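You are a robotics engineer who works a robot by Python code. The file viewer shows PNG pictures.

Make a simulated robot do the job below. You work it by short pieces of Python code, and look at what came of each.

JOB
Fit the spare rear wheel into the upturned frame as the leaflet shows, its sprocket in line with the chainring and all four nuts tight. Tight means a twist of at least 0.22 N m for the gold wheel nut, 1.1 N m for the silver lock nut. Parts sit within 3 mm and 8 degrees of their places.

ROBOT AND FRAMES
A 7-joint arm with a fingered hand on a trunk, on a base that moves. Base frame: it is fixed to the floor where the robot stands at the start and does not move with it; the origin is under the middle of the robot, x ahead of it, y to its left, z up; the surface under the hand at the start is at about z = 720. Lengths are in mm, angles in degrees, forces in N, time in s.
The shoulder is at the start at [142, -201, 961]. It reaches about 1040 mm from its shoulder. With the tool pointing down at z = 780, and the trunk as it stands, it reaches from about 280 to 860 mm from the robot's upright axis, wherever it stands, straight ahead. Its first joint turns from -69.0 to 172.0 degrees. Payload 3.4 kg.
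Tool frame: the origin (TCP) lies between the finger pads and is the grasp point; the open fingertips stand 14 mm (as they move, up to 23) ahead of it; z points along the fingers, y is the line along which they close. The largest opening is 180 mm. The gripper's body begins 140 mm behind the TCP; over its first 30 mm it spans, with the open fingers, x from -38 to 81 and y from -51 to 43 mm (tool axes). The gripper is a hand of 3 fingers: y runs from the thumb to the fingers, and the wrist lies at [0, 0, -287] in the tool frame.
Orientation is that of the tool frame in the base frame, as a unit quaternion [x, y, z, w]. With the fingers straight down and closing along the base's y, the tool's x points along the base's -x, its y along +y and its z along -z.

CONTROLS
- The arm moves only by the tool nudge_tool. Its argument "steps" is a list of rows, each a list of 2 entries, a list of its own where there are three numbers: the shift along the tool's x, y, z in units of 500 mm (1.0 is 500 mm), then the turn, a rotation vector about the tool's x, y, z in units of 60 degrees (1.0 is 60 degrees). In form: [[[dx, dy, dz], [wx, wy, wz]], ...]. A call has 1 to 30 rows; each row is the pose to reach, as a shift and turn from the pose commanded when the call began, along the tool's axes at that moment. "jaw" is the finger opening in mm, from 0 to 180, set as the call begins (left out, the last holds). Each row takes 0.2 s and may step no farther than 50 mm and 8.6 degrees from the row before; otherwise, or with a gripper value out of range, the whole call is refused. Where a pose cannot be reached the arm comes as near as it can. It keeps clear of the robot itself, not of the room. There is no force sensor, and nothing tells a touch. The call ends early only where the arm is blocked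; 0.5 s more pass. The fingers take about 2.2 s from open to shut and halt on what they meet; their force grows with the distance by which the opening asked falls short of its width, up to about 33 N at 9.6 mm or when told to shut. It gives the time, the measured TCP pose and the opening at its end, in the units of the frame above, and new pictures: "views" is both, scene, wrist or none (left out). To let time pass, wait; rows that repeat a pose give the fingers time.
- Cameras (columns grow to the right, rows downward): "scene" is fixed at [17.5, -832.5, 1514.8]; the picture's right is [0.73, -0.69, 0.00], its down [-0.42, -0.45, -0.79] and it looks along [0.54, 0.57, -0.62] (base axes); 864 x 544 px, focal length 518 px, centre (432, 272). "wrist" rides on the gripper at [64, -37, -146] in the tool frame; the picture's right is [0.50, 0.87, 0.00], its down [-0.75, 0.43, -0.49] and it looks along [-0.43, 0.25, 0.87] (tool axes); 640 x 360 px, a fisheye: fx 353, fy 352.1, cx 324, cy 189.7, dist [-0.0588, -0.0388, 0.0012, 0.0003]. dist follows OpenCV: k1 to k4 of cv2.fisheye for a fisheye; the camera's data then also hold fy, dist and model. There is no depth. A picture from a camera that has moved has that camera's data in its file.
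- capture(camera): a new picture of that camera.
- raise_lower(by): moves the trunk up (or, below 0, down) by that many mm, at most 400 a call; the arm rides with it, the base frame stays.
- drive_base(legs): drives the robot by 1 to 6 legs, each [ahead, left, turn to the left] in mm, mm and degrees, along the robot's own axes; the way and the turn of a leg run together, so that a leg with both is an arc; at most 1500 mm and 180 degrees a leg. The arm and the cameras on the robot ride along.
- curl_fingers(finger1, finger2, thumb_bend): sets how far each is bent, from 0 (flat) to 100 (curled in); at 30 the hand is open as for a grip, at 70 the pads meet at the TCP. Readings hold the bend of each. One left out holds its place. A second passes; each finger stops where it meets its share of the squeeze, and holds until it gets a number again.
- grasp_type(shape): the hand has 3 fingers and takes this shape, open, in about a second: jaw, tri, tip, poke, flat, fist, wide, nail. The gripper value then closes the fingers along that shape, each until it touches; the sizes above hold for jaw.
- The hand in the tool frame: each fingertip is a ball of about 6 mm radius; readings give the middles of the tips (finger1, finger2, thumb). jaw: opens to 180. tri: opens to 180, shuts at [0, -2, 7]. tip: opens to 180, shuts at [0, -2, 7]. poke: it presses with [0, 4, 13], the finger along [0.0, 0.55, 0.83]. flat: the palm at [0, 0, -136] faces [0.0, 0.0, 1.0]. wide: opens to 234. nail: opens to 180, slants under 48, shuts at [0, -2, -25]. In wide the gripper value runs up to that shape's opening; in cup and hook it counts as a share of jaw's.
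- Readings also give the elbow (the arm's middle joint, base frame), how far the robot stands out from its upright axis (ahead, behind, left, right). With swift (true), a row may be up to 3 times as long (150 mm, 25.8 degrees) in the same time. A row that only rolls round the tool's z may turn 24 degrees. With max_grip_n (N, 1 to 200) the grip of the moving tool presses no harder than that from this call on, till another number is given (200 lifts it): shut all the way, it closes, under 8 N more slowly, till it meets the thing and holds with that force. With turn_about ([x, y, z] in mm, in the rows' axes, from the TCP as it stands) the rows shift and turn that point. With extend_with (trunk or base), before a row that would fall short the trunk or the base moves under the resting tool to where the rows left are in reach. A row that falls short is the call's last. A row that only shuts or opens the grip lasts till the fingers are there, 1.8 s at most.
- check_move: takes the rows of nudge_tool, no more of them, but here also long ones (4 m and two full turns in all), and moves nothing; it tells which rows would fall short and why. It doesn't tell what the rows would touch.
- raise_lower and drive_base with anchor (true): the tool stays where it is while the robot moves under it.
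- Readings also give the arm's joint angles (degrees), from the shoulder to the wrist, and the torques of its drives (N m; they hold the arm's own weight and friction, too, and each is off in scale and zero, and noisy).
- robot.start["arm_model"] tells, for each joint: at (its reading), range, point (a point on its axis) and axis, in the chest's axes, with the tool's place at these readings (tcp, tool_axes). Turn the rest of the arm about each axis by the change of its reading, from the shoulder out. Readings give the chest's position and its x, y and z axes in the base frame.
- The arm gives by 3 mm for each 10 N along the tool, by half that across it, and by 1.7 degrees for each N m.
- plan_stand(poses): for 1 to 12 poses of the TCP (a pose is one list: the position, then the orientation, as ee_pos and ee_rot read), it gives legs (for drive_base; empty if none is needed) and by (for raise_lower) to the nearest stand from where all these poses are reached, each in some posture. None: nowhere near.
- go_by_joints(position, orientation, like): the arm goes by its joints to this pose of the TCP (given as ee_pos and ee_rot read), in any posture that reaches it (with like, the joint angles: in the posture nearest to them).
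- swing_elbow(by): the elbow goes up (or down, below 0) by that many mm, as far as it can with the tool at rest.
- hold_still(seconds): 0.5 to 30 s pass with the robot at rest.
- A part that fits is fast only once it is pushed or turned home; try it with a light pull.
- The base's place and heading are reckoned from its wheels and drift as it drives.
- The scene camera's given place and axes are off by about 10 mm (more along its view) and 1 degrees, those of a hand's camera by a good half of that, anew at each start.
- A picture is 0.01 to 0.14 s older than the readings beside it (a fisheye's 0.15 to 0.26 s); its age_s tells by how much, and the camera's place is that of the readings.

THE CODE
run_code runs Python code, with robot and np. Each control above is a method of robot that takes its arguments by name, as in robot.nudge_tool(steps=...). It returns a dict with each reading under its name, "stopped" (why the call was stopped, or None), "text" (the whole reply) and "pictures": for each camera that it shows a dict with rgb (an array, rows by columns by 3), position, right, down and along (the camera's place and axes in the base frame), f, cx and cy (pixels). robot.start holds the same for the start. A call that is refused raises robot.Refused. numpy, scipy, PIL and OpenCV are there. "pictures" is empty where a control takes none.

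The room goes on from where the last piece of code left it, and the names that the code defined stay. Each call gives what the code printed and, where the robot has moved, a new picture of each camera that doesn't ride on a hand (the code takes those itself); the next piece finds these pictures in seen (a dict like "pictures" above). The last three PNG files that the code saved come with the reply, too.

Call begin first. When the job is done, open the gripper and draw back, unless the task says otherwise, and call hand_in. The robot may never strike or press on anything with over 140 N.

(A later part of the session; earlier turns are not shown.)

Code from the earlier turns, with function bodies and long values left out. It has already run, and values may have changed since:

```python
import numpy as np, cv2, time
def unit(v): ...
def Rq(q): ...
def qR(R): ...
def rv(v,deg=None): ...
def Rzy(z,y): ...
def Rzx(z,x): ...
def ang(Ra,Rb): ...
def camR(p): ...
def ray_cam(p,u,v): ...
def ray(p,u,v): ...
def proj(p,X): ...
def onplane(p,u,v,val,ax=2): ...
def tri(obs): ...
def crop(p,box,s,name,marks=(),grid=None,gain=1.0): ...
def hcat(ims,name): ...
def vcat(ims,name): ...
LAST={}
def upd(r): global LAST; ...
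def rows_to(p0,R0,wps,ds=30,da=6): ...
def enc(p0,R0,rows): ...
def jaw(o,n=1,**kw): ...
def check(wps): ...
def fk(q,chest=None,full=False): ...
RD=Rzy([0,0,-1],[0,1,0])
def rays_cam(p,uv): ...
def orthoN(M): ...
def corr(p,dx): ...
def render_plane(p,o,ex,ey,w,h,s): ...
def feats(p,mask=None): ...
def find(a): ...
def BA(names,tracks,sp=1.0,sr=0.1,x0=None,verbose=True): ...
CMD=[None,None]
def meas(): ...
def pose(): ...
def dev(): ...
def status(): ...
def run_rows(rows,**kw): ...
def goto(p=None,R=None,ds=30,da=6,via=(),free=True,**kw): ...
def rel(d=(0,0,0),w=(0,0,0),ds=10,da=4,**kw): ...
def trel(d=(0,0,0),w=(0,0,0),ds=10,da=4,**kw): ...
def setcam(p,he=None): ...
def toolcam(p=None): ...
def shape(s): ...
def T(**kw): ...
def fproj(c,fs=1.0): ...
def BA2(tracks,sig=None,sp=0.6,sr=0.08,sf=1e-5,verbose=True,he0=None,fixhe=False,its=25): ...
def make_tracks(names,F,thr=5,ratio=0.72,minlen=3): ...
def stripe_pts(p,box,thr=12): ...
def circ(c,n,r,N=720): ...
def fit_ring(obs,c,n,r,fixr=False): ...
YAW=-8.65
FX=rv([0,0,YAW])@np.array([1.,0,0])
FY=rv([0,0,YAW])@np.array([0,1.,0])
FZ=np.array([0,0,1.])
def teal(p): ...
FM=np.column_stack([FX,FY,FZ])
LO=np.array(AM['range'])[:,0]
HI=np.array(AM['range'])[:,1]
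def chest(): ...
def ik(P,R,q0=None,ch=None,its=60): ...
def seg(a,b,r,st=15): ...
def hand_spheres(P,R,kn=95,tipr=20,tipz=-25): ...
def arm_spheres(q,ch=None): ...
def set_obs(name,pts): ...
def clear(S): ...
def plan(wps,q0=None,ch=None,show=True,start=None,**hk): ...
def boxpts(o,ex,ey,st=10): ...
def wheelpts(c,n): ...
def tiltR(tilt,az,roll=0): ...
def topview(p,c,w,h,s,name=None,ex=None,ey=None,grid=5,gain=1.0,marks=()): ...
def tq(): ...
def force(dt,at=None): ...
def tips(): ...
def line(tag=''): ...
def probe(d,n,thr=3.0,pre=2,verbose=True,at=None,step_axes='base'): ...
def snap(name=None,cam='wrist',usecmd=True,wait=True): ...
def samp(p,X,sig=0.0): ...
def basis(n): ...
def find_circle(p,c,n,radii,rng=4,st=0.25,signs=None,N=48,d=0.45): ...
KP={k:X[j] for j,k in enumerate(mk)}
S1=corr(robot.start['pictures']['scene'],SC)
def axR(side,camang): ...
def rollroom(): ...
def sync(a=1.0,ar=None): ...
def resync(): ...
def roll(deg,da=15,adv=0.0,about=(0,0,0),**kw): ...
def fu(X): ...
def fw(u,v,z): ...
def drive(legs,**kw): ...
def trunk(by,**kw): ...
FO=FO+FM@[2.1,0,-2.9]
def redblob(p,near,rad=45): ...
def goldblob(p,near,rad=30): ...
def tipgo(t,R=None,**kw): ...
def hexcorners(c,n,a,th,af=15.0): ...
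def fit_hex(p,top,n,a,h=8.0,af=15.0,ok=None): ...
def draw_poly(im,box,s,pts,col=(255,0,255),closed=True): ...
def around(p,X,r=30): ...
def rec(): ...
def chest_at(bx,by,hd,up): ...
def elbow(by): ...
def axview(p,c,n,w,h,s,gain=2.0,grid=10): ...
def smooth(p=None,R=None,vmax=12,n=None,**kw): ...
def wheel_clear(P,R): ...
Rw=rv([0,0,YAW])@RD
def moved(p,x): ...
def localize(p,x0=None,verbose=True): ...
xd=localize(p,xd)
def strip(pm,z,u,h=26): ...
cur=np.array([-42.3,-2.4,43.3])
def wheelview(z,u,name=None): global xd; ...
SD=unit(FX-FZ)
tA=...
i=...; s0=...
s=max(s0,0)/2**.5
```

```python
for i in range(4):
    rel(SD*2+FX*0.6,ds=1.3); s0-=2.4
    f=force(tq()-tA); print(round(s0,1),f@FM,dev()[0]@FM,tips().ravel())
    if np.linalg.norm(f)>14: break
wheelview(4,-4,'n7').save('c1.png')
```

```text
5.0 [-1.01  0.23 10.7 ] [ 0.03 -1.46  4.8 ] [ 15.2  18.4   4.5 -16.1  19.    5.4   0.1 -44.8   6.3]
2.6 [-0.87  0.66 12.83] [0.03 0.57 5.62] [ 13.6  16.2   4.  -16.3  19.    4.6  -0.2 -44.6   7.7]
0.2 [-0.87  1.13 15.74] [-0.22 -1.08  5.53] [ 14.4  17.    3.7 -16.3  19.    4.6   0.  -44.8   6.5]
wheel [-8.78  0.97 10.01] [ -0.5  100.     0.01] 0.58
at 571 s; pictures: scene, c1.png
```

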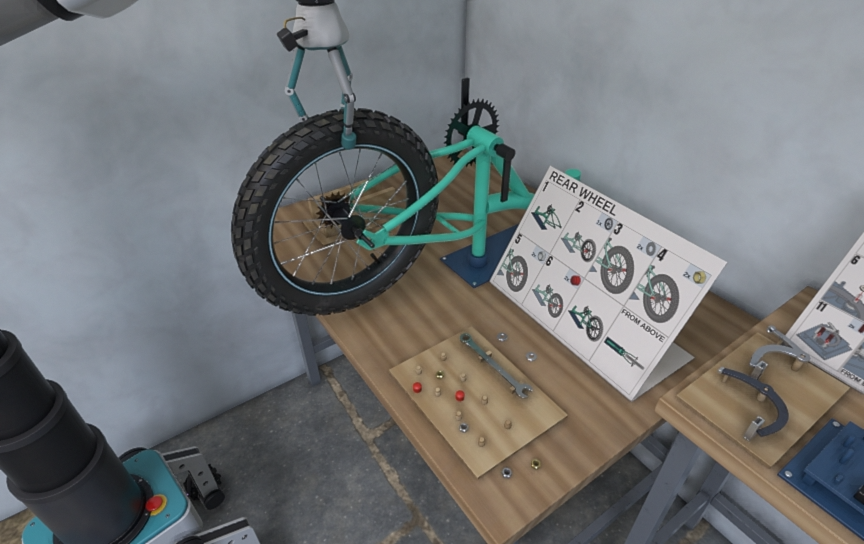

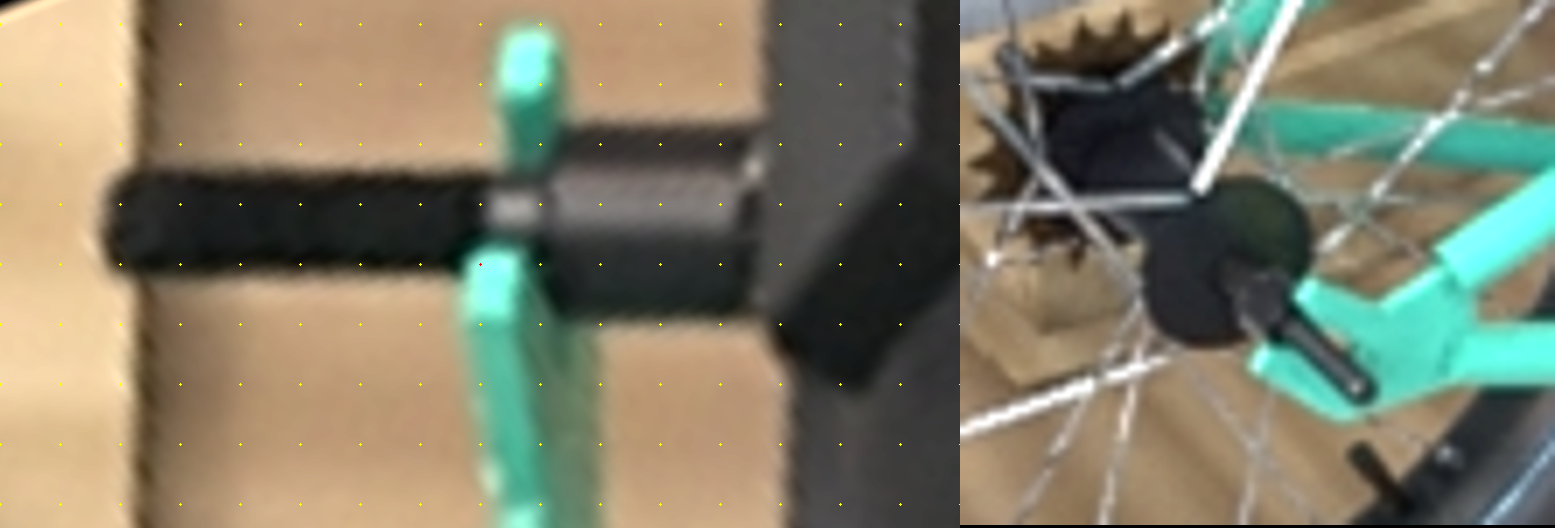

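```python
def wpos():
    q=snap(cam='scene',wait=False); sp=stripe_pts(q,(220,115,430,310)); c,n_,r,e=fit_ring([(q,sp)],fw(-5,-19,5),FY,154.6,fixr=True); return np.concatenate([fu(c+n_*19),(n_@FM*100)[[0,2]]])
for dz in (3,3,2,2,-2,-2,-3,-3):
    rel([0,0,dz],ds=1.5); print(dz,force(tq()-tA)@FM,dev()[0]@FM,wpos())
```

```text
3 [-0.93  1.91  9.2 ] [-0.04 -1.56  2.63] [-8.78  0.94 10.02 -0.49  0.02]
3 [-1.39  1.77  4.15] [-0.1  -1.17  1.43] [-8.38  0.86  9.96  0.09 -0.13]
2 [-2.01  2.44 -0.86] [ 0.93 -0.6  -0.77] [-7.96  0.92  9.67  0.6  -0.34]
2 [-2.53  2.22 -2.49] [ 0.77 -0.93 -0.87] [-7.99  0.85  9.76  0.6  -0.32]
-2 [-2.46  0.98 -0.41] [ 0.51 -0.57  1.13] [-8.02  0.74  9.72  0.64 -0.44]
-2 [-2.27  2.16  2.64] [ 0.12 -0.63  2.23] [-7.92  0.72  9.55  0.8  -0.64]
-3 [-2.07  2.86  6.92] [0.61 1.47 5.63] [-7.77  0.7   9.34  0.93 -1.03]
-3 [-0.91  0.83 13.04] [-0.04 -1.56  6.13] [-6.37  0.4   7.88 -0.01 -0.19]
at 577 s; pictures: scene
```

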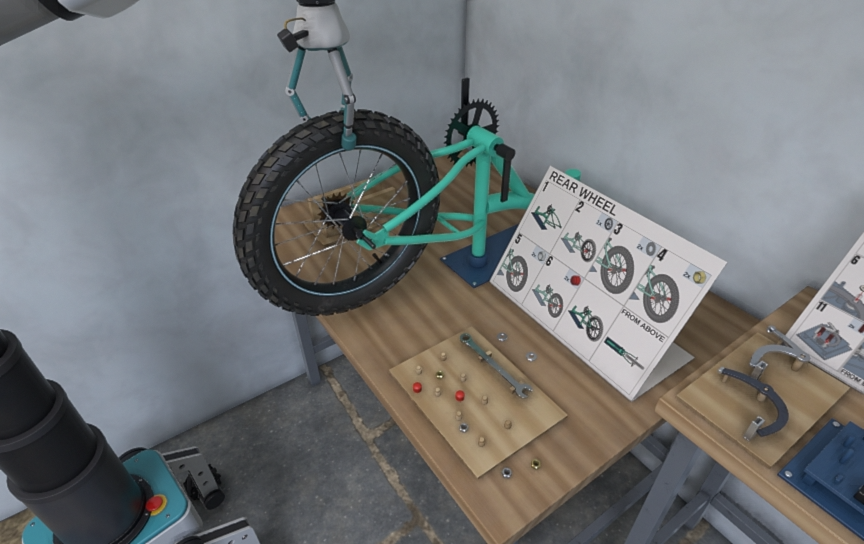

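```python
rel([0,0,-2],ds=1.5); print(force(tq()-tA)@FM,wpos())
rel(FX*6,ds=2); print(force(tq()-tA)@FM,wpos())
for cyc in range(3):
    for dz in (9,-5,-6):
        rel([0,0,dz],ds=2); f=force(tq()-tA)@FM; w=wpos(); print(dz,f,dev()[0]@FM,w,LAST['opening'])
    if w[2]<2: break
```

```text
[0.13 0.61 5.06] [ 0.51  0.81  0.79  0.12 -0.21]
[-0.64 -0.34  2.71] [ 0.39  0.55  0.95  0.08 -0.13]
9 [-2.14  0.3  -6.69] [ 0.97 -1.1  -0.27] [-5.02  0.22  6.56 -0.18  0.05] 58.9
-5 [-1.34  0.28 -1.87] [-0.44 -0.51 -0.37] [-0.52  0.49  2.02 -0.13 -0.04] 59.1
-6 [-1.55 -0.16  4.33] [1.18 0.14 4.13] [ 0.42  0.35  0.96  0.1  -0.16] 59.1
at 583 s; pictures: scene
```

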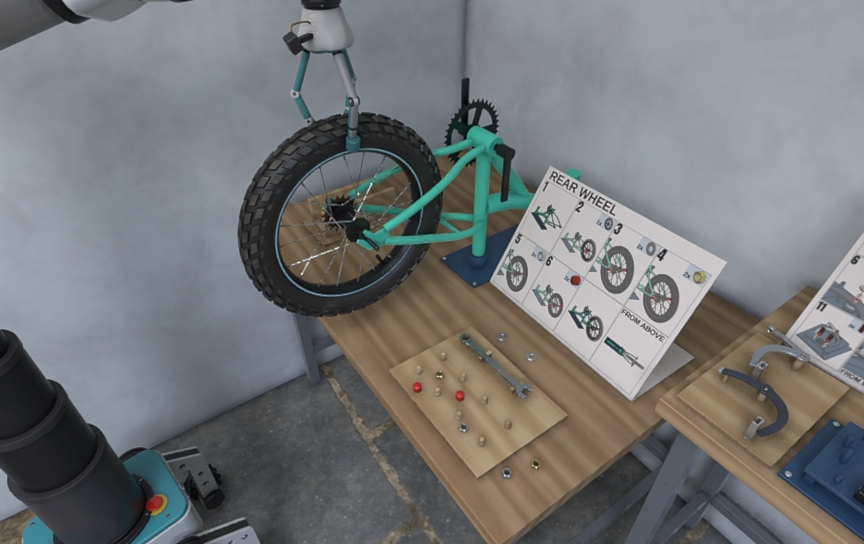

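```python
for i in range(8):
    rel([0,0,-2.5],ds=1.3); f=force(tq()-tA)@FM; w=wpos(); print(f,dev()[0]@FM,w,LAST['opening'],tips().ravel())
    if f[2]>30: break
wheelview(0,0,'n8').save('c1.png')
```

```text
[-0.52  0.11 11.33] [0.84 0.4  5.23] [ 0.37  0.26  1.01  0.08 -0.12] 59.1 [ 14.3  17.1   4.2 -15.8  20.6   5.    0.2 -44.6   6.7]
[-0.47 -0.89 17.75] [-0.78 -0.25  7.33] [ 0.33  0.24  1.02  0.1  -0.11] 59.0 [ 13.6  16.3   3.6 -15.6  19.1   4.6   1.1 -43.7   7.4]
[-0.58 -1.08 20.55] [-0.8  -0.76  8.73] [ 0.4   0.41  0.91  0.1  -0.16] 59.1 [ 13.6  16.3   3.6 -15.6  19.1   4.6   1.1 -43.7   7.4]
[-0.07 -1.33 24.04] [ 0.93 -0.2   9.63] [ 0.39  0.41  0.89  0.09 -0.19] 59.0 [ 11.6  15.9   2.9 -15.6  19.1   4.6   1.1 -43.7   7.4]
[-0.42 -1.69 23.45] [ 0.49  0.04 11.13] [ 0.38  0.35  0.96  0.09 -0.18] 58.8 [ 13.3  16.    2.8 -15.6  18.4   4.1   0.1 -43.3   6.1]
[-0.49 -1.3  20.66] [0.01 0.57 9.93] [ 0.4   0.38  0.93  0.08 -0.17] 59.1 [ 16.5  14.8   4.1 -17.9  17.2   4.1   0.1 -42.1   5.9]
[-0.24 -2.06 19.69] [ 1.78 -0.47  7.73] [ 0.42  0.4   0.89  0.11 -0.19] 56.0 [ 18.5  15.2   4.9 -19.1  15.7   5.9  -0.5 -40.2   7.4]
[-0.45 -1.66 18.79] [-0.71 -1.36  8.03] [ 0.37  0.36  0.93  0.07 -0.17] 56.5 [ 22.9  16.1   5.5 -22.6  15.5   5.6  -0.1 -39.2   6.7]
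wheel [0.41 0.4  0.89] [  0.12 100.    -0.19] 0.61
at 590 s; pictures: scene, c1.png
```

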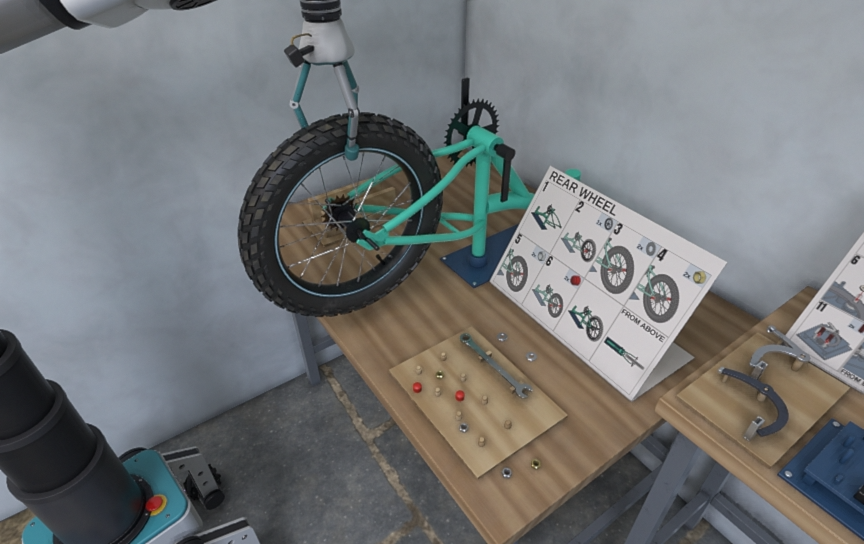

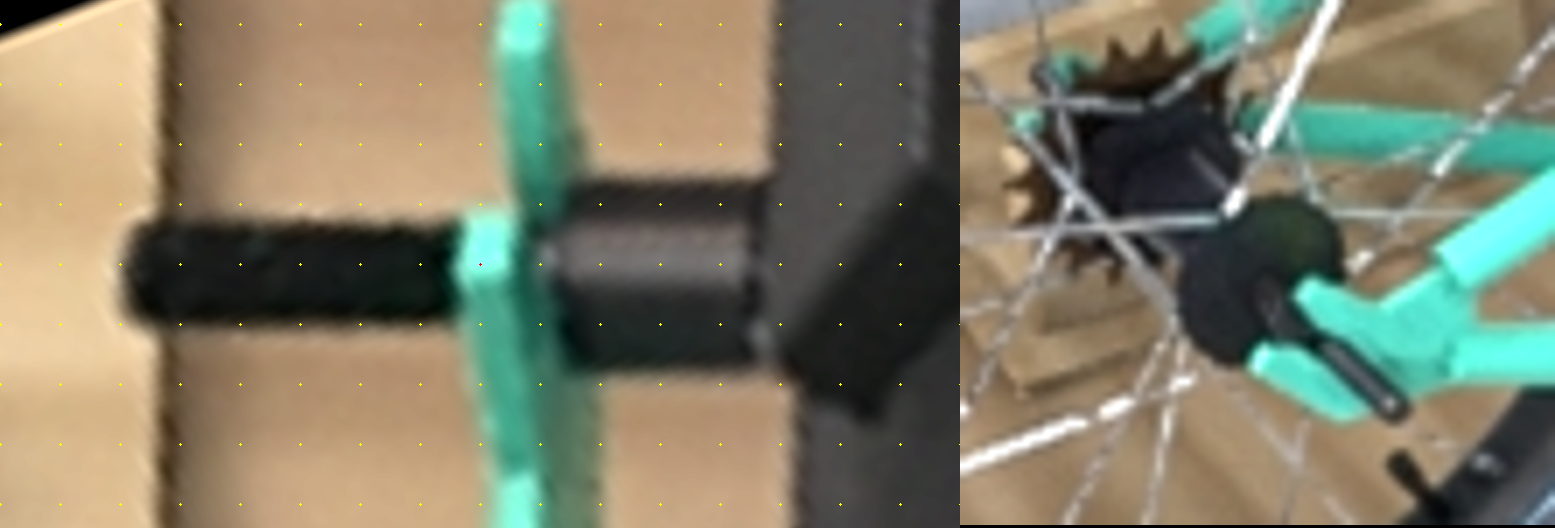

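```python
jaw(80,3); line(); jaw(140,3); line(); print(wpos())
rel([0,0,110],ds=12); resync(); status(); print(wpos())
set_obs('wheel',np.vstack([wheelpts(FO,FY),[FO+FY*t for t in range(-105,106,5)]]))
goto(fw(-60,70,330),Rw,ds=20); p=snap('o0'); xd=localize(p,xd); crop(p,(0,0,640,360),2,'w.png',gain=1.3)
```

```text
cmd [ 475.21 -112.17 1123.27] dev [-0.11 -1.43  0.03] tq [23.1  -3.08  8.5  -4.08  1.1   0.03 -0.01] tips [ 39.5  23.9   8.  -40.   23.    7.4   0.2 -46.9   8.5] o 79.8
 cmd [ 475.21 -112.17 1123.27] dev [ 0.09 -1.53 -0.07] tq [23.71 -2.94  9.11 -4.1   1.06 -0.02  0.08] tips [ 66.4  37.7   7.5 -66.2  38.5   7.3   0.1 -76.4   7.3] o 138.7
[ 0.4   0.4   0.9   0.06 -0.16]
t 596.1 pos [ 476.2 -113.3 1233.8] z [-0. -0. -1.] y [ 0.15  0.99 -0.  ] dev [-0.12 -0.98  0.12] [0.04 0.07 0.02] open 138.7 q [120.3, 31.5, -119.4, 68.8, -62.3, 88.4, 129.0] elbow [184.3, -318.4, 1516.0]
[ 0.41  0.41  0.87  0.07 -0.16]
drift [ 2.56 -0.98  0.51 -0.05  0.01  0.04] n 145 106 0.3537331510952994
at 598 s; pictures: scene, w.png
```

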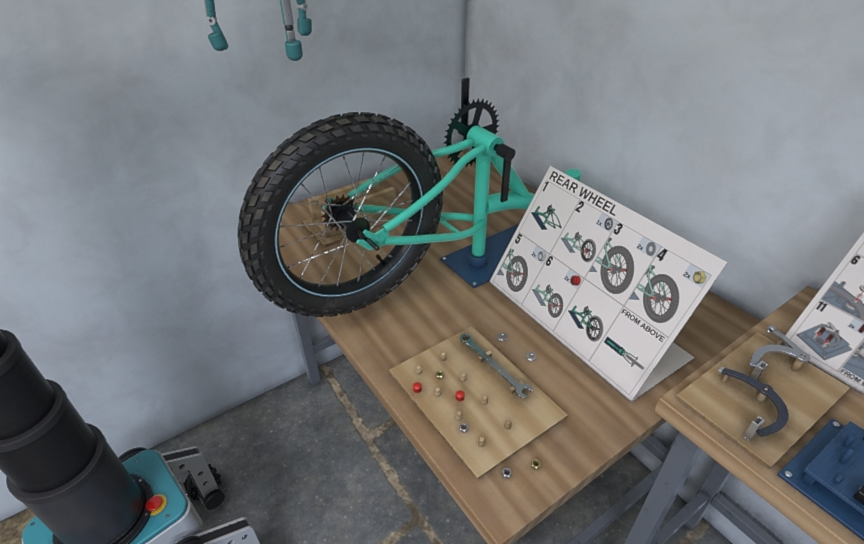

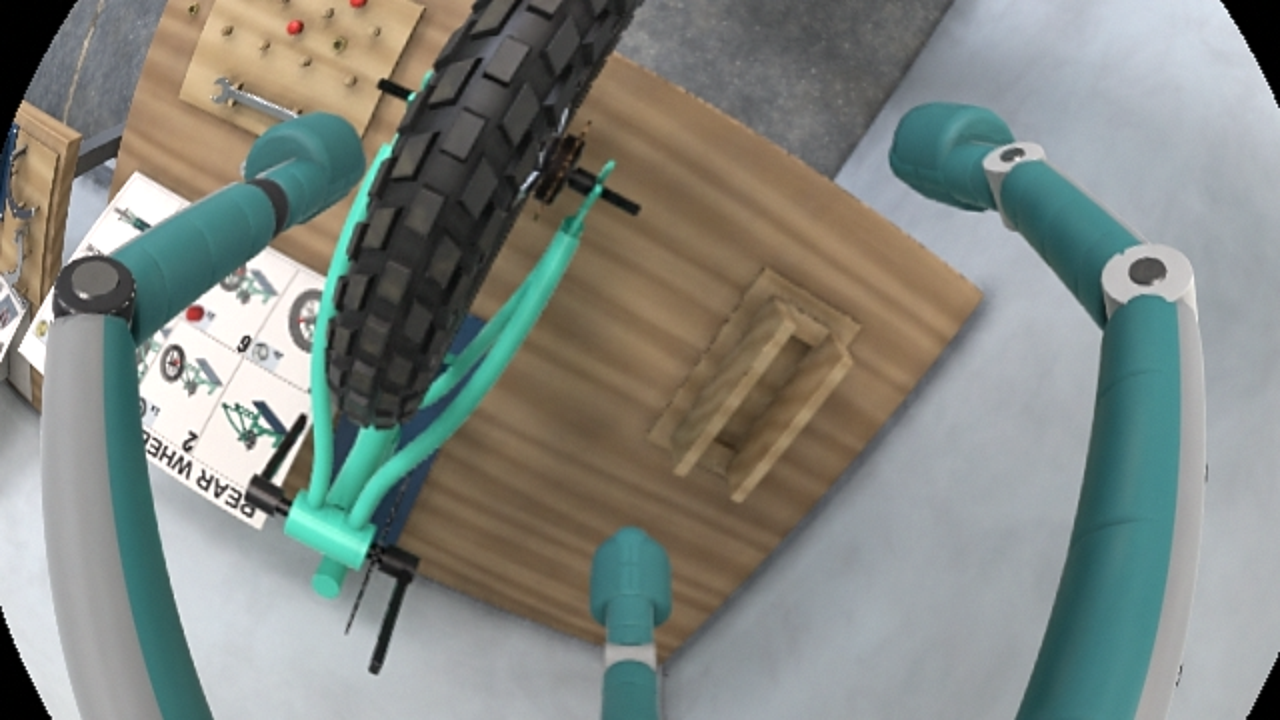

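```python
pm=moved(p,xd)
for uv in [(492,147),(333,333),(400,258)]: print('table',fu(onplane(pm,*uv,720)))
for uv in [(476,2),(450,40),(418,88)]: print('floor',fu(onplane(pm,*uv,0)))
for uv in [(0,520),(90,478),(200,428),(300,377)]: print('floorS',fu(onplane(S1,*uv,0)))
print('sprocket',fu(onplane(pm,295,61,970)),'chainring',fu(onplane(pm,173,317,1050)))
for uv in [(396,160),(423,176),(369,249),(340,236)]: print('stand',fu(onplane(pm,*uv,810)))
```

```text
table [ -73.71  548.35 -249.6 ]
table [ 702.01  558.86 -249.6 ]
table [ 319.17  544.04 -249.6 ]
floor [-548.78  562.49 -969.6 ]
floor [-314.69  558.84 -969.6 ]
floor [ -48.65  560.09 -969.6 ]
floorS [-987.7   561.46 -969.6 ]
floorS [-748.53  554.5  -969.6 ]
floorS [-411.34  539.23 -969.6 ]
floorS [ -40.3   547.34 -969.6 ]
sprocket [-38.79  45.     0.4 ] chainring [465.4   45.36  80.4 ]
stand [  59.98  316.93 -159.6 ]
stand [  59.92  389.   -159.6 ]
stand [ 277.54  397.39 -159.6 ]
stand [ 277.96  317.76 -159.6 ]
at 598 s; pictures: none, as the robot has not moved
```

```python
set_obs('wall',boxpts(fw(-1300,548,-970),FX*2100,[0,0,2200],20))
set_obs('table',boxpts(fw(-76,-560,-249.6),FX*790,FY*1108))
set_obs('stand',np.vstack([boxpts(fw(55,v,-250),FX*230,[0,0,95]) for v in (315,355,400)]))
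def base_clear(bx,by,hd):
    c=np.array([[x,y,0] for x in (-257,257) for y in (-237,237)])@rv([0,0,hd]).T+[bx,by,0]; L=(c-FO)@FM
    return 548-L[:,1].max()
def self_clear(q,ch):
    p,R,pts,ax=fk(q,ch,True); S=np.array(seg(pts[3],pts[5],60)+seg(pts[5],p,60)+seg((pts[1]+pts[3])/2,pts[3],65)); c=ch[0]
    return (np.hypot(S[:,0]-c[0],S[:,1]-c[1])-S[:,3]).min()-70
rng=np.random.default_rng(0)
def postures(P,R,ch,n=12):
    out=[]
    for _ in range(n):
        q0=LO+(HI-LO)*rng.uniform(.15,.85,7); q,e=ik(P,R,q0,ch,its=80)
        if e<1: out.append(q)
    return out
def margin(q): return np.minimum(q-LO,HI-q)[:6].min()
t=time.time(); res=[]
for up in (467,300,77):
  for hd in (-9,15,40,65):
    for u in (-520,-400):
        v=548-70-max((np.array([[x,y,0] for x in (-257,257) for y in (-237,237)])@rv([0,0,hd]).T)@FY)
        b=fw(u,v,0); ch=chest_at(b[0],b[1],hd,up); best=None
        R=axR('L',0); Pp=fw(0,110,0)
        for q in postures(Pp,R,ch,10):
            cl=min(x[0] for x in clear(arm_spheres(q,ch)).values()); sc_=min(margin(q),(cl-10),self_clear(q,ch))
            if best is None or sc_>best[0]: best=(round(sc_),q.round(),cl,round(self_clear(q,ch)),fu(fk(q,ch,True)[2][3]).round())
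        print(up,hd,u,round(v),b[:2].round(),best)
print(time.time()-t)
```

```text
467 -9 -520 239 [ -7. 190.] None
467 -9 -400 239 [111. 172.] None
467 15 -520 158 [-20. 109.] (-21, array([ 58., -18., -28., 117.,  37., 112., -47.]), -11, 48, array([-155.,  240., -293.]))
467 15 -400 158 [99. 91.] (-64, array([ 48., -23., -43., 127.,  20., 110., -54.]), -54, 10, array([-110.,  250., -315.]))
467 40 -520 128 [-24.  80.] (4, array([ 58., -19.,   4., 131.,  32.,  92., -37.]), 31, 52, array([-215.,  356., -293.]))
467 40 -400 128 [94. 62.] (-17, array([ 47., -23., -17., 141.,  16.,  96., -45.]), -7, 18, array([-162.,  330., -319.]))
467 65 -520 165 [-19. 116.] (-60, array([120., -19.,  81., 138.,  -9.,  44.,  25.]), -50, 114, array([-275.,  629.,   38.]))
467 65 -400 165 [100.  98.] None
300 -9 -520 239 [ -7. 190.] None
300 -9 -400 239 [111. 172.] None
300 15 -520 158 [-20. 109.] None
300 15 -400 158 [99. 91.] (3, array([ 130.,  -16., -144.,  112.,  146., -112.,  -47.]), 25, 89, array([-11., 241., 331.]))
300 40 -520 128 [-24.  80.] (4, array([ 32., -18.,  10., 112.,  44., 111., -14.]), 70, 40, array([-294.,  249., -162.]))
300 40 -400 128 [94. 62.] None
300 65 -520 165 [-19. 116.] (11, array([ 30., -12.,  45., 131.,  51.,  96., -15.]), 70, 61, array([-314.,  341., -182.]))
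300 65 -400 165 [100.  98.] (11, array([-41., 136., -10., 127., -55., 101., 136.]), 88, 221, array([135., 309., 319.]))
77 -9 -520 239 [ -7. 190.] None
77 -9 -400 239 [111. 172.] None
77 15 -520 158 [-20. 109.] None
77 15 -400 158 [99. 91.] None
77 40 -520 128 [-24.  80.] (1, array([  30.,  -22.,   46.,   58., -119., -114., -129.]), 79, 45, array([-311.,  240.,   81.]))
77 40 -400 128 [94. 62.] None
77 65 -520 165 [-19. 116.] (3, array([ 15., -12.,  49., 101.,  66., 112.,  18.]), 65, 50, array([-338.,  253.,   23.]))
77 65 -400 165 [100.  98.] (1, array([  77.,   51., -146.,   93.,  -66.,  107.,  139.]), 86, 232, array([146., 278., 304.]))
18.77053427696228
at 598 s; pictures: none, as the robot has not moved
```

```python
t=time.time(); res=[]
for up in (467,330):
  for hd in (36,60,81,100,125):
    for u in (-850,-730,-620):
        v=548-60-max((np.array([[x,y,0] for x in (-257,257) for y in (-237,237)])@rv([0,0,hd]).T)@FY)
        b=fw(u,v,0); ch=chest_at(b[0],b[1],hd,up); best=None
        R=axR('L',0); Pp=fw(0,110,0)
        for q in postures(Pp,R,ch,14):
            cl=min(x[0] for x in clear(arm_spheres(q,ch)).values()); sc_=min(margin(q),(cl-10),self_clear(q,ch))
            if best is None or sc_>best[0]: best=(round(sc_),q.round(),cl,round(self_clear(q,ch)),fu(fk(q,ch,True)[2][3]).round())
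        if best: print(up,hd,u,round(v),b[:2].round(),best)
print(time.time()-t)
```

```text
467 36 -850 139 [-349.  140.] (21, array([92., -2., 35., 69., 46., 94., -5.]), 67, 146, array([-341.,  350., -127.]))
467 36 -730 139 [-230.  122.] (11, array([ 78., -12.,  26.,  98.,  45.,  91., -19.]), 72, 107, array([-301.,  368., -208.]))
467 36 -620 139 [-121.  105.] (5, array([ 67., -18.,  15., 117.,  40.,  91., -28.]), 68, 72, array([-261.,  368., -256.]))
467 60 -850 162 [-345.  163.] (9, array([ -12.,  138.,  -34.,   85.,   99., -106., -100.]), 96, 213, array([-293.,  297.,  200.]))
467 60 -730 162 [-227.  145.] (4, array([ 47.,  37.,  35., 113.,  76., 111., -38.]), 29, 195, array([-211.,  262., -270.]))
467 60 -620 162 [-118.  129.] (7, array([ 58.,  11.,  40., 131.,  58.,  87., -40.]), 17, 141, array([-209.,  402., -302.]))
467 81 -850 230 [-335.  230.] (19, array([  28.,  125.,  -86.,   82.,   87.,  -96., -104.]), 84, 228, array([-315.,  360.,  188.]))
467 81 -730 230 [-217.  212.] (20, array([ 33.,  41.,  85., 111.,  84.,  87., -33.]), 30, 203, array([-250.,  414., -271.]))
467 81 -620 230 [-108.  195.] (1, array([  44.,  146.,  -83.,  111., -100.,  112.,   81.]), 96, 183, array([-181.,  270.,  280.]))
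467 100 -850 169 [-344.  170.] (21, array([  62.,  119., -124.,   36.,  -96.,   94.,   43.]), 70, 239, array([-338.,  374.,  112.]))
467 100 -730 169 [-226.  151.] (10, array([  51.,  137., -110.,   75.,  -98.,  100.,   63.]), 87, 208, array([-275.,  340.,  221.]))
467 100 -620 169 [-117.  135.] (13, array([  2.,  32., 108., 122.,  91., 102., -39.]), 23, 181, array([-216.,  322., -289.]))
467 125 -730 138 [-230.  122.] (9, array([-36.,  30., 138.,  70., 108., 105.,  -9.]), 68, 195, array([-329.,  317., -145.]))
467 125 -620 138 [-122.  105.] (2, array([  54.,  143., -145.,  101.,   96.,  -85.,  -94.]), 18, 191, array([-279.,  425.,  239.]))
330 36 -730 139 [-230.  122.] (12, array([ 61.,  -9.,  30.,  77.,  51., 103.,   1.]), 65, 111, array([-344.,  300.,  -86.]))
330 36 -620 139 [-121.  105.] (8, array([  48.,  -15.,   30.,   82., -125., -106., -169.]), 65, 76, array([-304.,  281., -149.]))
330 60 -850 162 [-345.  163.] (33, array([90., 21., 88., 56., 11., 82., 30.]), 52, 202, array([-356.,  416.,   74.]))
330 60 -730 162 [-227.  145.] (20, array([61.,  4., 60., 96., 46., 82.,  1.]), 30, 145, array([-353.,  423.,  -95.]))
330 60 -620 162 [-118.  129.] (20, array([ 42.,  -3.,  45., 117.,  53.,  92., -14.]), 70, 102, array([-318.,  364., -181.]))
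330 81 -850 230 [-335.  230.] (15, array([  17.,   48.,   75.,   51.,  -87., -100., -160.]), 65, 218, array([-338.,  335.,  -95.]))
330 81 -730 230 [-217.  212.] (18, array([ -3., 123., -70., 106.,  99., -97., -76.]), 93, 233, array([-190.,  350.,  312.]))
330 81 -620 230 [-108.  195.] (19, array([ -2., 128., -72., 105., -81.,  96.,  98.]), 89, 224, array([-97., 355., 341.]))
330 100 -850 169 [-344.  170.] (24, array([  6.,  54., 110.,  63.,  76.,  91.,   4.]), 60, 226, array([-362.,  384.,  -66.]))
330 100 -730 169 [-226.  151.] (26, array([  15.,  119., -102.,   98.,  104.,  -89.,  -82.]), 49, 237, array([-224.,  396.,  293.]))
330 100 -620 169 [-117.  135.] (20, array([ 10., 127., -95., 121., 106., -87., -68.]), 39, 225, array([-143.,  405.,  339.]))
330 125 -730 138 [-230.  122.] (9, array([-18.,  35., 138.,  81.,  83.,  92.,  -5.]), 65, 189, array([-348.,  378., -121.]))
330 125 -620 138 [-122.  105.] (18, array([ -8.,  22., 129., 108.,  85.,  96., -17.]), 71, 151, array([-314.,  357., -189.]))
23.379444122314453
at 598 s; pictures: none, as the robot has not moved
```

```python
def ik_elbow(P,R,q0,ch,fn,its=40):
    """ik, then swing the elbow until fn(elbow) is 0"""
    q,e=ik(P,R,q0,ch,its=150)
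    for _ in range(its):
        p,Rr,pts,ax=fk(q,ch,True); J=np.vstack([np.cross(ax,p-pts).T,200*ax.T]); nv=np.linalg.svd(J)[2][-1]
        f0=fn(pts[3]); f1=fn(fk(q+nv*.5,ch,True)[2][3])
        if abs(f0)<2 or abs(f1-f0)<1e-4: break
        q,e=ik(P,R,np.clip(q+nv*np.clip(-f0/(f1-f0)*.5,-6,6),LO,HI),ch)
    return q,e
for up in (330,260,207):
  for hd,u,v in ((81,-700,225),(90,-700,190),(90,-640,190)):
    b=fw(u,v,0); ch=chest_at(b[0],b[1],hd,up)
    for ev in (330,400):
        q,e=ik_elbow(fw(0,110,0),axR('L',0),[0,123,-70,106,-81,97,104],ch,lambda E:fu(E)[1]-ev)
        print(up,hd,u,ev,round(e),q.round(),fu(fk(q,ch,True)[2][3]).round(),min(clear(arm_spheres(q,ch)).values()),round(base_clear(b[0],b[1],hd)))
  ch=chest_at(-30,-70,0,up)
  for nm,Pp,R,q0 in [('R',fw(0,-110,0),axR('R',180),[60,114,-60,110,10,71,6]),('washer',fw(220,-303,-268),rv([0,0,40])@RD,[30,110,0,80,-60,80,60]),('silvB',fw(11,-470,-236),RD,[40,110,-20,90,-60,80,100])]:
    q,e=ik(Pp,R,q0,ch,its=200); print('   ',nm,round(e),q.round(),fk(q,ch,True)[2][3].round(),min(clear(arm_spheres(q,ch)).values()))
```

```text
330 81 -700 330 0 [  2. 123. -72.  89. -86. 101.  88.] [-158.  330.  313.] (96, 'wall') 65
330 81 -700 400 0 [-17. 127. -69.  90. -74.  88.  85.] [-172.  400.  313.] (45, 'wall') 65
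330 90 -700 330 0 [ 15. 121. -88.  86. -86. 100.  86.] [-169.  331.  307.] (96, 'wall') 68
330 90 -700 400 0 [ -7. 123. -83.  87. -73.  88.  83.] [-184.  400.  306.] (45, 'wall') 68
330 90 -640 330 0 [ 14. 125. -87.  98. -84. 100.  94.] [-121.  330.  329.] (96, 'wall') 68
330 90 -640 400 0 [ -5. 127. -82.  99. -74.  88.  92.] [-137.  400.  330.] (45, 'wall') 68
    R 0 [ 51.  86. -70. 115.   4.  54.  -1.] [  89. -653. 1068.] (156, 'table')
    washer 0 [-60. 141.  23.  64. -44.  54.  50.] [ 343. -502. 1180.] (133, 'leaflet')
    silvB 0 [ 29.  91. -33.  96. -90.  76.  95.] [  70. -657. 1106.] (228, 'wheel')
260 81 -700 330 0 [-14. 114. -62.  83. -84. 100.  92.] [-136.  330.  323.] (96, 'wall') 65
260 81 -700 400 0 [-36. 121. -57.  84. -70.  88.  89.] [-153.  400.  323.] (45, 'wall') 65
260 90 -700 330 0 [  5. 112. -84.  81. -83. 100.  90.] [-145.  330.  319.] (96, 'wall') 68
260 90 -700 400 0 [-24. 115. -71.  82. -69.  88.  87.] [-163.  400.  318.] (46, 'wall') 68
260 90 -640 330 0 [  5. 115. -82.  93. -81. 100.  99.] [-92. 330. 338.] (96, 'wall') 68
260 90 -640 400 0 [-20. 118. -71.  94. -70.  88.  96.] [-111.  400.  339.] (45, 'wall') 68
    R 0 [ 48.  79. -77. 106.   3.  56.  -7.] [  97. -643. 1102.] (159, 'table')
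    washer 98 [-54. 130.  12.  85. -48.  26.  50.] [ 253. -563. 1274.] (184, 'wheel')
    silvB 0 [ 30.  82. -40.  89. -97.  75.  94.] [  73. -650. 1119.] (246, 'table')
207 81 -700 330 0 [-33. 108. -48.  77. -82. 100.  93.] [-126.  330.  327.] (96, 'wall') 65
207 81 -700 400 0 [-54. 118. -44.  78. -67.  87.  90.] [-146.  400.  326.] (46, 'wall') 65
207 90 -700 330 0 [ -6. 105. -76.  75. -82. 100.  92.] [-133.  328.  324.] (96, 'wall') 68
207 90 -700 400 0 [-44. 111. -57.  76. -65.  87.  88.] [-155.  400.  322.] (46, 'wall') 68
207 90 -640 330 0 [ -6. 107. -75.  87. -80. 100. 102.] [-78. 330. 342.] (96, 'wall') 68
207 90 -640 400 0 [-37. 113. -59.  88. -67.  88.  98.] [-100.  400.  343.] (46, 'wall') 68
    R 0 [ 46.  73. -83.  98.   4.  59. -11.] [ 105. -631. 1129.] (161, 'table')
    washer 169 [-51. 124.   3.  93. -42.  16.  39.] [ 196. -590. 1330.] (223, 'wheel')
    silvB 0 [  32.   76.  -47.   82. -100.   71.   92.] [  78. -640. 1140.] (246, 'table')
at 598 s; pictures: none, as the robot has not moved
```

```python
def gbj(P,R,like):
    r=upd(robot.go_by_joints(position=[float(x) for x in P],orientation=[float(x) for x in qR(R)],like=[float(x) for x in like])); CMD[0],CMD[1]=np.array(P,float),R.copy()
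    if np.linalg.norm(dev()[0])>3: resync()
    status(); return r
goto([330,-400,1300],rv([0,0,20])@RD,via=[([380,-200,1310],Rw)])
trunk(-253); rec()
b=LAST['robot x, y, heading']; drive([[-30-b[0],-70-b[1],0]]); status()
Pq=np.array([400,-520,1000.]); R=rv([0,0,30])@RD
q,e=ik_elbow(Pq,R,[30,115,-10,95,-60,85,70],chest(),lambda E:E[2]-1270); print(q,e,fk(q,None,True)[2][3])
gbj(Pq,R,q); print(LAST['stands out'])
```

```text
trunk [-212.0, 331.0] [-86.7, 52.0, 1105.5] None
331.0 [  55.77   -7.69 1105.5 ] [ 0.98 -0.   -0.18] [537.0, 275.0, 250.0, 639.0]
base [-31.9, -70.4, -0.1] None
t 608.9 pos [ 439.2 -530.2 1045.8] z [-0.    0.01 -1.  ] y [-0.34  0.94  0.01] dev [-0.78 -0.54  1.12] [0.09 0.09 0.01] open 138.7 q [142.0, 76.0, -105.0, 90.5, -79.8, 115.6, 85.7] elbow [141.3, -635.6, 1181.7]
[ 14.78 115.68   0.91 101.82 -63.95  90.5   71.01] 0.09686984594612584 [  58.55 -624.65 1269.97]
t 614.1 pos [ 399.5 -520.6  998.8] z [-0.  0. -1.] y [-0.5   0.87  0.  ] dev [-0.5 -0.6 -1.2] [ 0.05  0.25 -0.09] open 138.7 q [130.9, 84.2, -101.4, 101.6, -82.5, 110.6, 78.4] elbow [94.3, -652.8, 1165.4]
[501.0, 279.0, 267.0, 653.0]
at 614 s; pictures: scene
```

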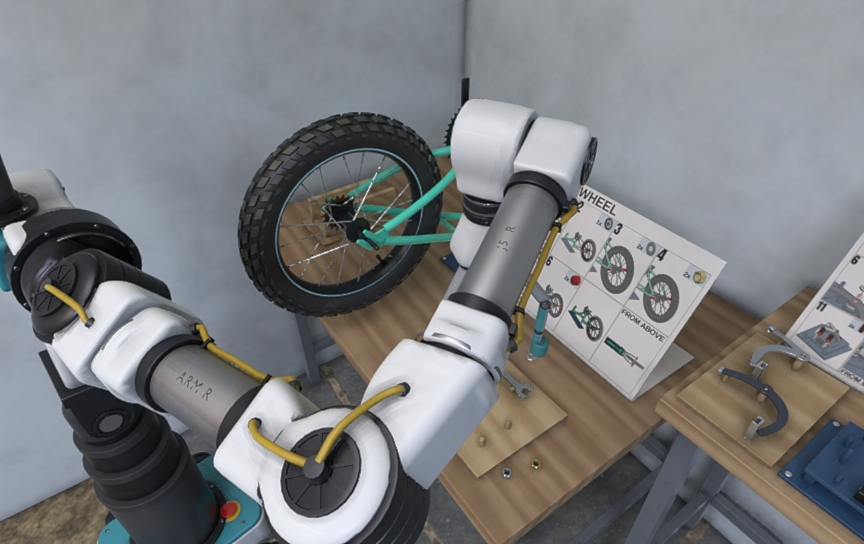

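```python
print(LAST['text'])
Pq=np.array([420,-450,1080.]); R=rv([0,0,30])@RD
q,e=ik_elbow(Pq,R,[15,115,0,95,-60,85,70],chest(),lambda E:E[2]-1380); print(q,e,fk(q,None,True)[2][3])
q0=np.array(LAST['joint angles']); worst={}
for t in np.linspace(0,1,15):
    qq=q0+(q-q0)*t; Pp,Rr=fk(qq); cl=clear({**hand_spheres(Pp,Rr,kn=95,tipz=7,tipr=70),**arm_spheres(qq)}); print(Pp.round(),min(cl.values()))
```

```text
time_s: 614.1
ee_pos: [399.5, -520.6, 998.8]
ee_rot: [-0.258, 0.966, 0.001, -0.002]
opening: 138.7
shape: jaw
bend: [39.0, 39.0, 39.0]
fingertips: [[66.4, 37.7, 7.5], [-66.2, 38.5, 7.3], [0.1, -76.4, 7.3]]
joint angles: [130.9, 84.2, -101.4, 101.6, -82.5, 110.6, 78.4]
joint torques: [10.19, -10.52, 9.38, -1.81, 1.0, 0.04, 0.09]
elbow: [94.3, -652.8, 1165.4]
trunk travel left (down, up): [-212.0, 330.0]
robot x, y, heading: [-31.9, -70.8, -0.1]
stands out: [501.0, 279.0, 267.0, 653.0]
chest position: [15.6, -77.3, 1133.1]
chest axes: [[0.9902, 0.0015, -0.1395], [-0.0007, 1.0, 0.006], [0.1395, -0.0059, 0.9902]]
[  3.84 130.6    6.6   99.96 -49.89  84.61  71.85] 0.023661702314865578 [  80.57 -563.96 1380.  ]
[ 397. -517. 1003.] (198, 'wheel')
[ 387. -517.  989.] (199, 'wheel')
[ 376. -520.  979.] (206, 'wheel')
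[ 364. -528.  975.] (218, 'wheel')
[ 352. -537.  975.] (233, 'wheel')
[ 342. -548.  981.] (244, 'table')
[ 333. -559.  991.] (245, 'wheel')
[ 327. -567. 1005.] (245, 'wheel')
[ 326. -571. 1022.] (245, 'wheel')
[ 330. -571. 1040.] (245, 'wheel')
[ 340. -563. 1058.] (245, 'wheel')
[ 356. -548. 1073.] (245, 'wheel')
[ 376. -524. 1083.] (245, 'wheel')
[ 398. -492. 1085.] (215, 'wheel')
[ 420. -450. 1080.] (175, 'wheel')
at 614 s; pictures: none, as the robot has not moved
```

```python
r=gbj(Pq,R,q); print(r['text'])
```

```text
t 619.7 pos [ 420.3 -449.9 1079.7] z [-0.  0. -1.] y [-0.5   0.87  0.  ] dev [ 0.3  0.1 -0.3] [ 0.22  0.06 -0.09] open 138.7 q [4.8, 131.4, 5.6, 100.5, -49.1, 84.2, 71.8] elbow [79.7, -557.1, 1386.1]
time_s: 619.7
ee_pos: [420.3, -449.9, 1079.7]
ee_rot: [-0.258, 0.966, 0.002, 0.0]
opening: 138.7
shape: jaw
bend: [39.0, 39.0, 39.0]
fingertips: [[66.4, 37.7, 7.5], [-66.2, 38.5, 7.3], [0.1, -76.4, 7.3]]
joint angles: [4.8, 131.4, 5.6, 100.5, -49.1, 84.2, 71.8]
joint torques: [10.77, 12.75, 7.06, -6.62, 0.98, 0.04, 0.0]
elbow: [79.7, -557.1, 1386.1]
trunk travel left (down, up): [-239.0, 303.0]
robot x, y, heading: [-31.9, -70.5, -0.1]
stands out: [503.0, 279.0, 267.0, 572.0]
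chest position: [16.0, -74.3, 1133.2]
chest axes: [[0.9901, 0.0014, -0.1401], [-0.0008, 1.0, 0.004], [0.1401, -0.0038, 0.9901]]
at 620 s; pictures: scene
```

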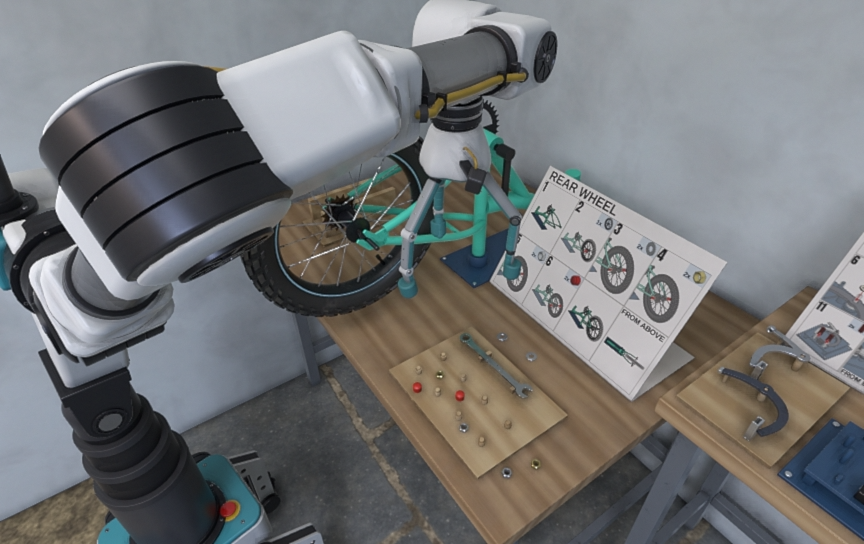

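```python
def to_base(x,y,hd,**kw):
    b=LAST['robot x, y, heading']; d=rv([0,0,-b[2]])@np.array([x-b[0],y-b[1],0]); return drive([[float(d[0]),float(d[1]),float(hd-b[2])]],**kw)
def to_trunk(up): return trunk(float(LAST['trunk travel left (down, up)'][1]-up))
to_base(-100,-60,0); to_trunk(467); status()
shape('nail'); jaw(32,1)
def downR(thumb_az): return rv([0,0,90+YAW+thumb_az])@RD   # thumb_az in the bike frame's axes
def W2R(X):  # start frame -> reported frame
    return FO+rv(xd[3:]).T@(np.array(X,float)-xd[:3]-FO)
Rn=downR(-30); w=KP['washerB']
wps=[([500,-480,860],Rn),([w[0]-30,w[1],800],Rn)]; plan(wps+[([w[0],w[1],702],Rn)],kn=95,tipz=-25,tipr=22)
goto(*wps[-1],via=wps[:-1],ds=25); p=snap('p0'); xd=localize(p,np.zeros(6)); status()
crop(p,(0,0,640,360),1.5,'w.png',marks=proj(p,np.array([W2R(KP[k]) for k in ('washerA','washerB','ring')])))
```

```text
base [-97.4, -62.4, -0.1] None
trunk [-76.0, 467.0] [28.9, -62.9, 970.3] None
t 625.4 pos [ 351.9 -437.5  917.1] z [-0.  0. -1.] y [-0.5   0.87  0.  ] dev [-0.2  -0.22 -0.31] [0.05 0.02 0.03] open 138.7 q [39.1, 131.1, -6.1, 111.9, -49.1, 86.0, 72.8] elbow [8.7, -552.0, 1213.7]
ikerr 0.0 q [-31. 141.  19.  66. -42.  66.  37.] {'palm': (87, 'leaflet'), 'cam': (104, 'leaflet'), 'fing': (0, 'table'), 'upper': (195, 'wheel'), 'elbow': (249, 'wheel'), 'fore': (138, 'leaflet'), 'wrist': (131, 'leaflet')}
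drift [ 3.36  0.43 -0.16 -0.04 -0.07  0.14] n 89 45 0.7803121616061821
t 633.3 pos [ 616.  -460.8  800.4] z [ 0. -0. -1.] y [-0.78  0.63 -0.  ] dev [-0.59 -0.85  0.6 ] [-0.02  0.05 -0.19] open 31.7 q [-16.3, 138.3, 19.2, 71.4, -45.9, 75.1, 40.4] elbow [259.7, -508.1, 1162.9]
at 633 s; pictures: scene, w.png
```

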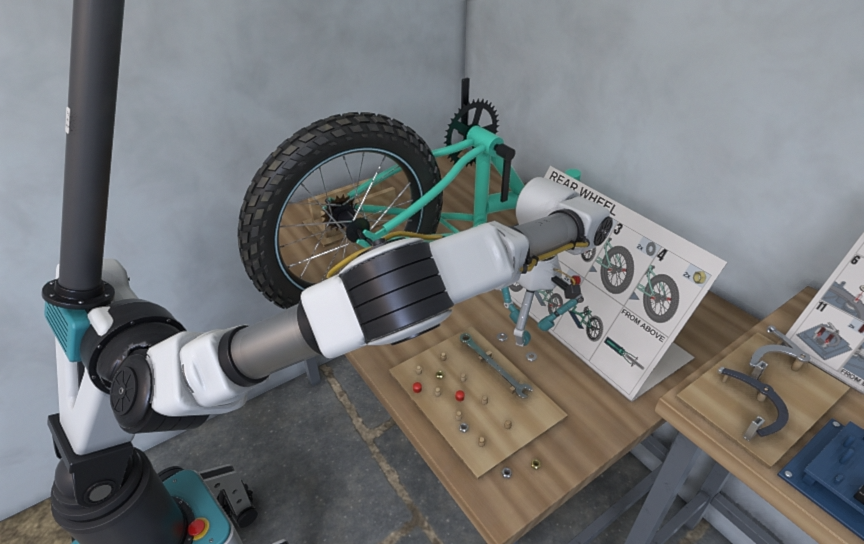

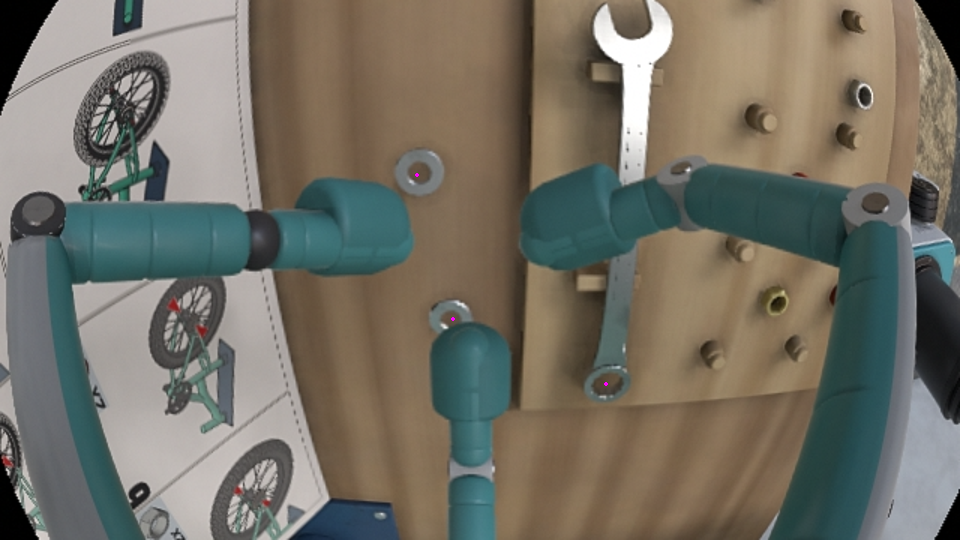

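```python
def pick_washer(w):
    R=pose()[1]; goto([w[0],w[1],735],ds=12,free=False); p=snap()
    cc,s_=find_circle(p,np.array([w[0],w[1],722.3]),FZ,[5.25,11],rng=6); print('washer',cc,s_)
    if s_<5: crop(p,(0,0,640,360),1.5,'w.png'); return False
    cc=cc+(p['cp']-p['P'])*[1,1,0]
    goto([cc[0],cc[1],710],ds=6,free=False)
    if probe([0,0,-1],13,thr=2.5) is None: return False
    p=snap(); tc=toolcam(p); zt=(722.3-p['P'][2])*-1
    c2,s2=find_circle(tc,np.array([0,0,-20.3]),[0,0,1],[5.25,11],rng=4); print('in tool',c2,s2)
    a=crop(p,(240,110,390,250),4,None)
    if s2<5 or np.hypot(*c2[:2])>2.5: a.save('w.png'); return False
    jaw(0,1,max_grip_n=5); rel([0,0,24],ds=8); line(); p=snap('held')
    hcat([a,crop(p,(240,110,390,250),4,None)],'w.png'); return True
pick_washer(W2R(KP['washerB']))
```

```text
washer [ 640.44 -461.37  722.3 ] 7.676076509178514
touch at [ 641.14 -460.79  699.  ] F [1.63 0.63 4.55] hist [-0.7, -0.7, -0.9, -0.5, -1.1, 0.3, 1.9, 2.2, 4.6] dev [ 0.16 -0.61  2.9 ]
in tool [  1.63   0.56 -20.3 ] 7.35478846673207
 cmd [ 641.14 -460.79  723.  ] dev [0.06 0.49 1.8 ] tq [20.91  7.82  6.58 -6.68  1.06  0.03 -0.02] tips [ 12.5   6.5 -25.3 -12.5   6.7 -25.4  -0.1 -14.1 -25.8] o 16.8
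at 648 s; pictures: scene, w.png
```

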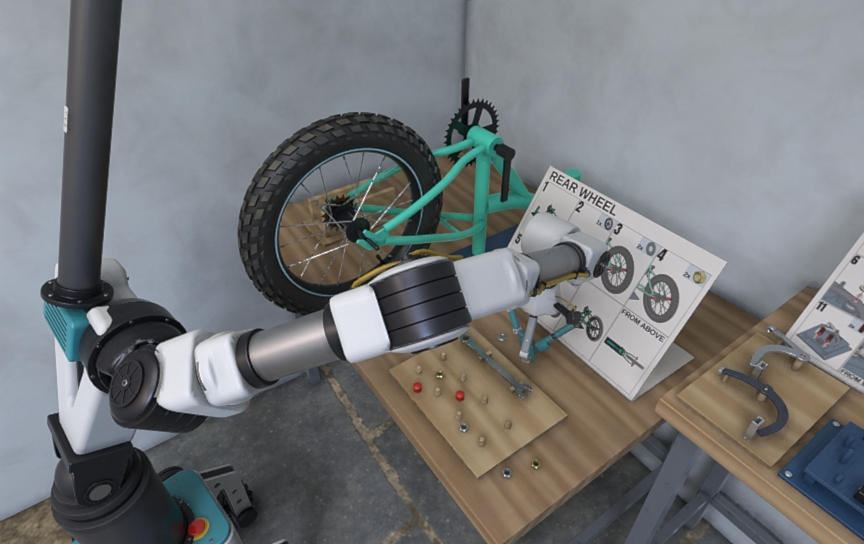

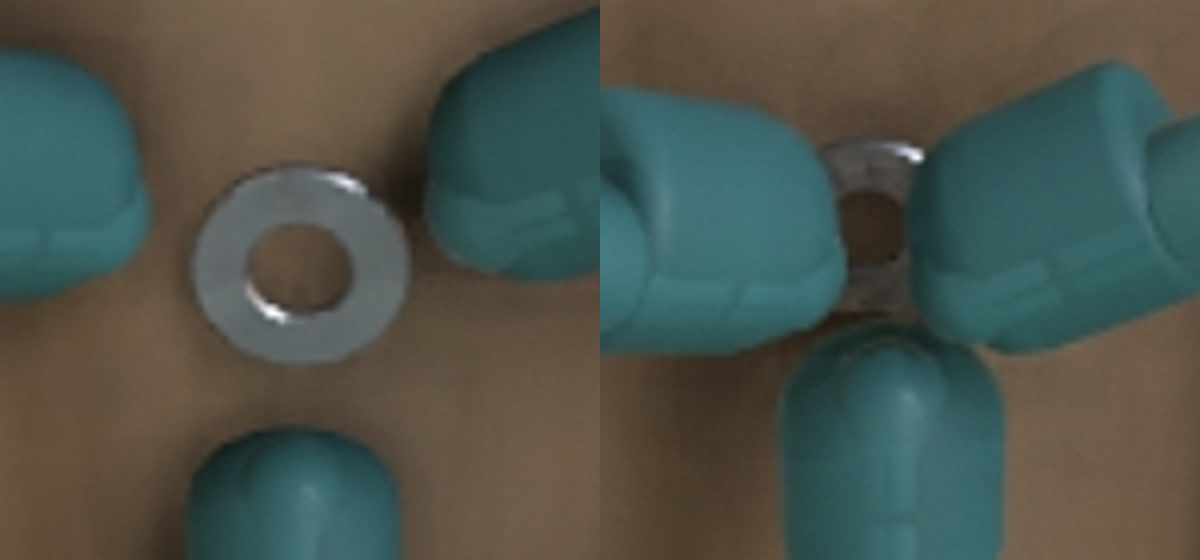

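```python
line(); jaw(32,2); p=snap('p1'); w=W2R(KP['washerB'])
cc,s_=find_circle(p,np.array([pose()[0][0],pose()[0][1],722.3]),FZ,[5.25,11],rng=8,st=.4); print(cc,s_,pose()[0])
crop(p,(200,60,420,250),4,'w.png',marks=[proj(p,cc)])
```

```text
cmd [ 641.14 -460.79  723.  ] dev [0.36 0.79 0.7 ] tq [20.28  7.13  6.6  -6.51  1.01 -0.01  0.04] tips [  7.2   4.9 -26.9  -8.3   5.1 -27.1  -0.4 -10.3 -27.2] o 13.5
[ 644.77 -456.    722.3 ] 6.906054243941823 [ 641.14 -460.79  723.  ]
at 649 s; pictures: scene, w.png
```

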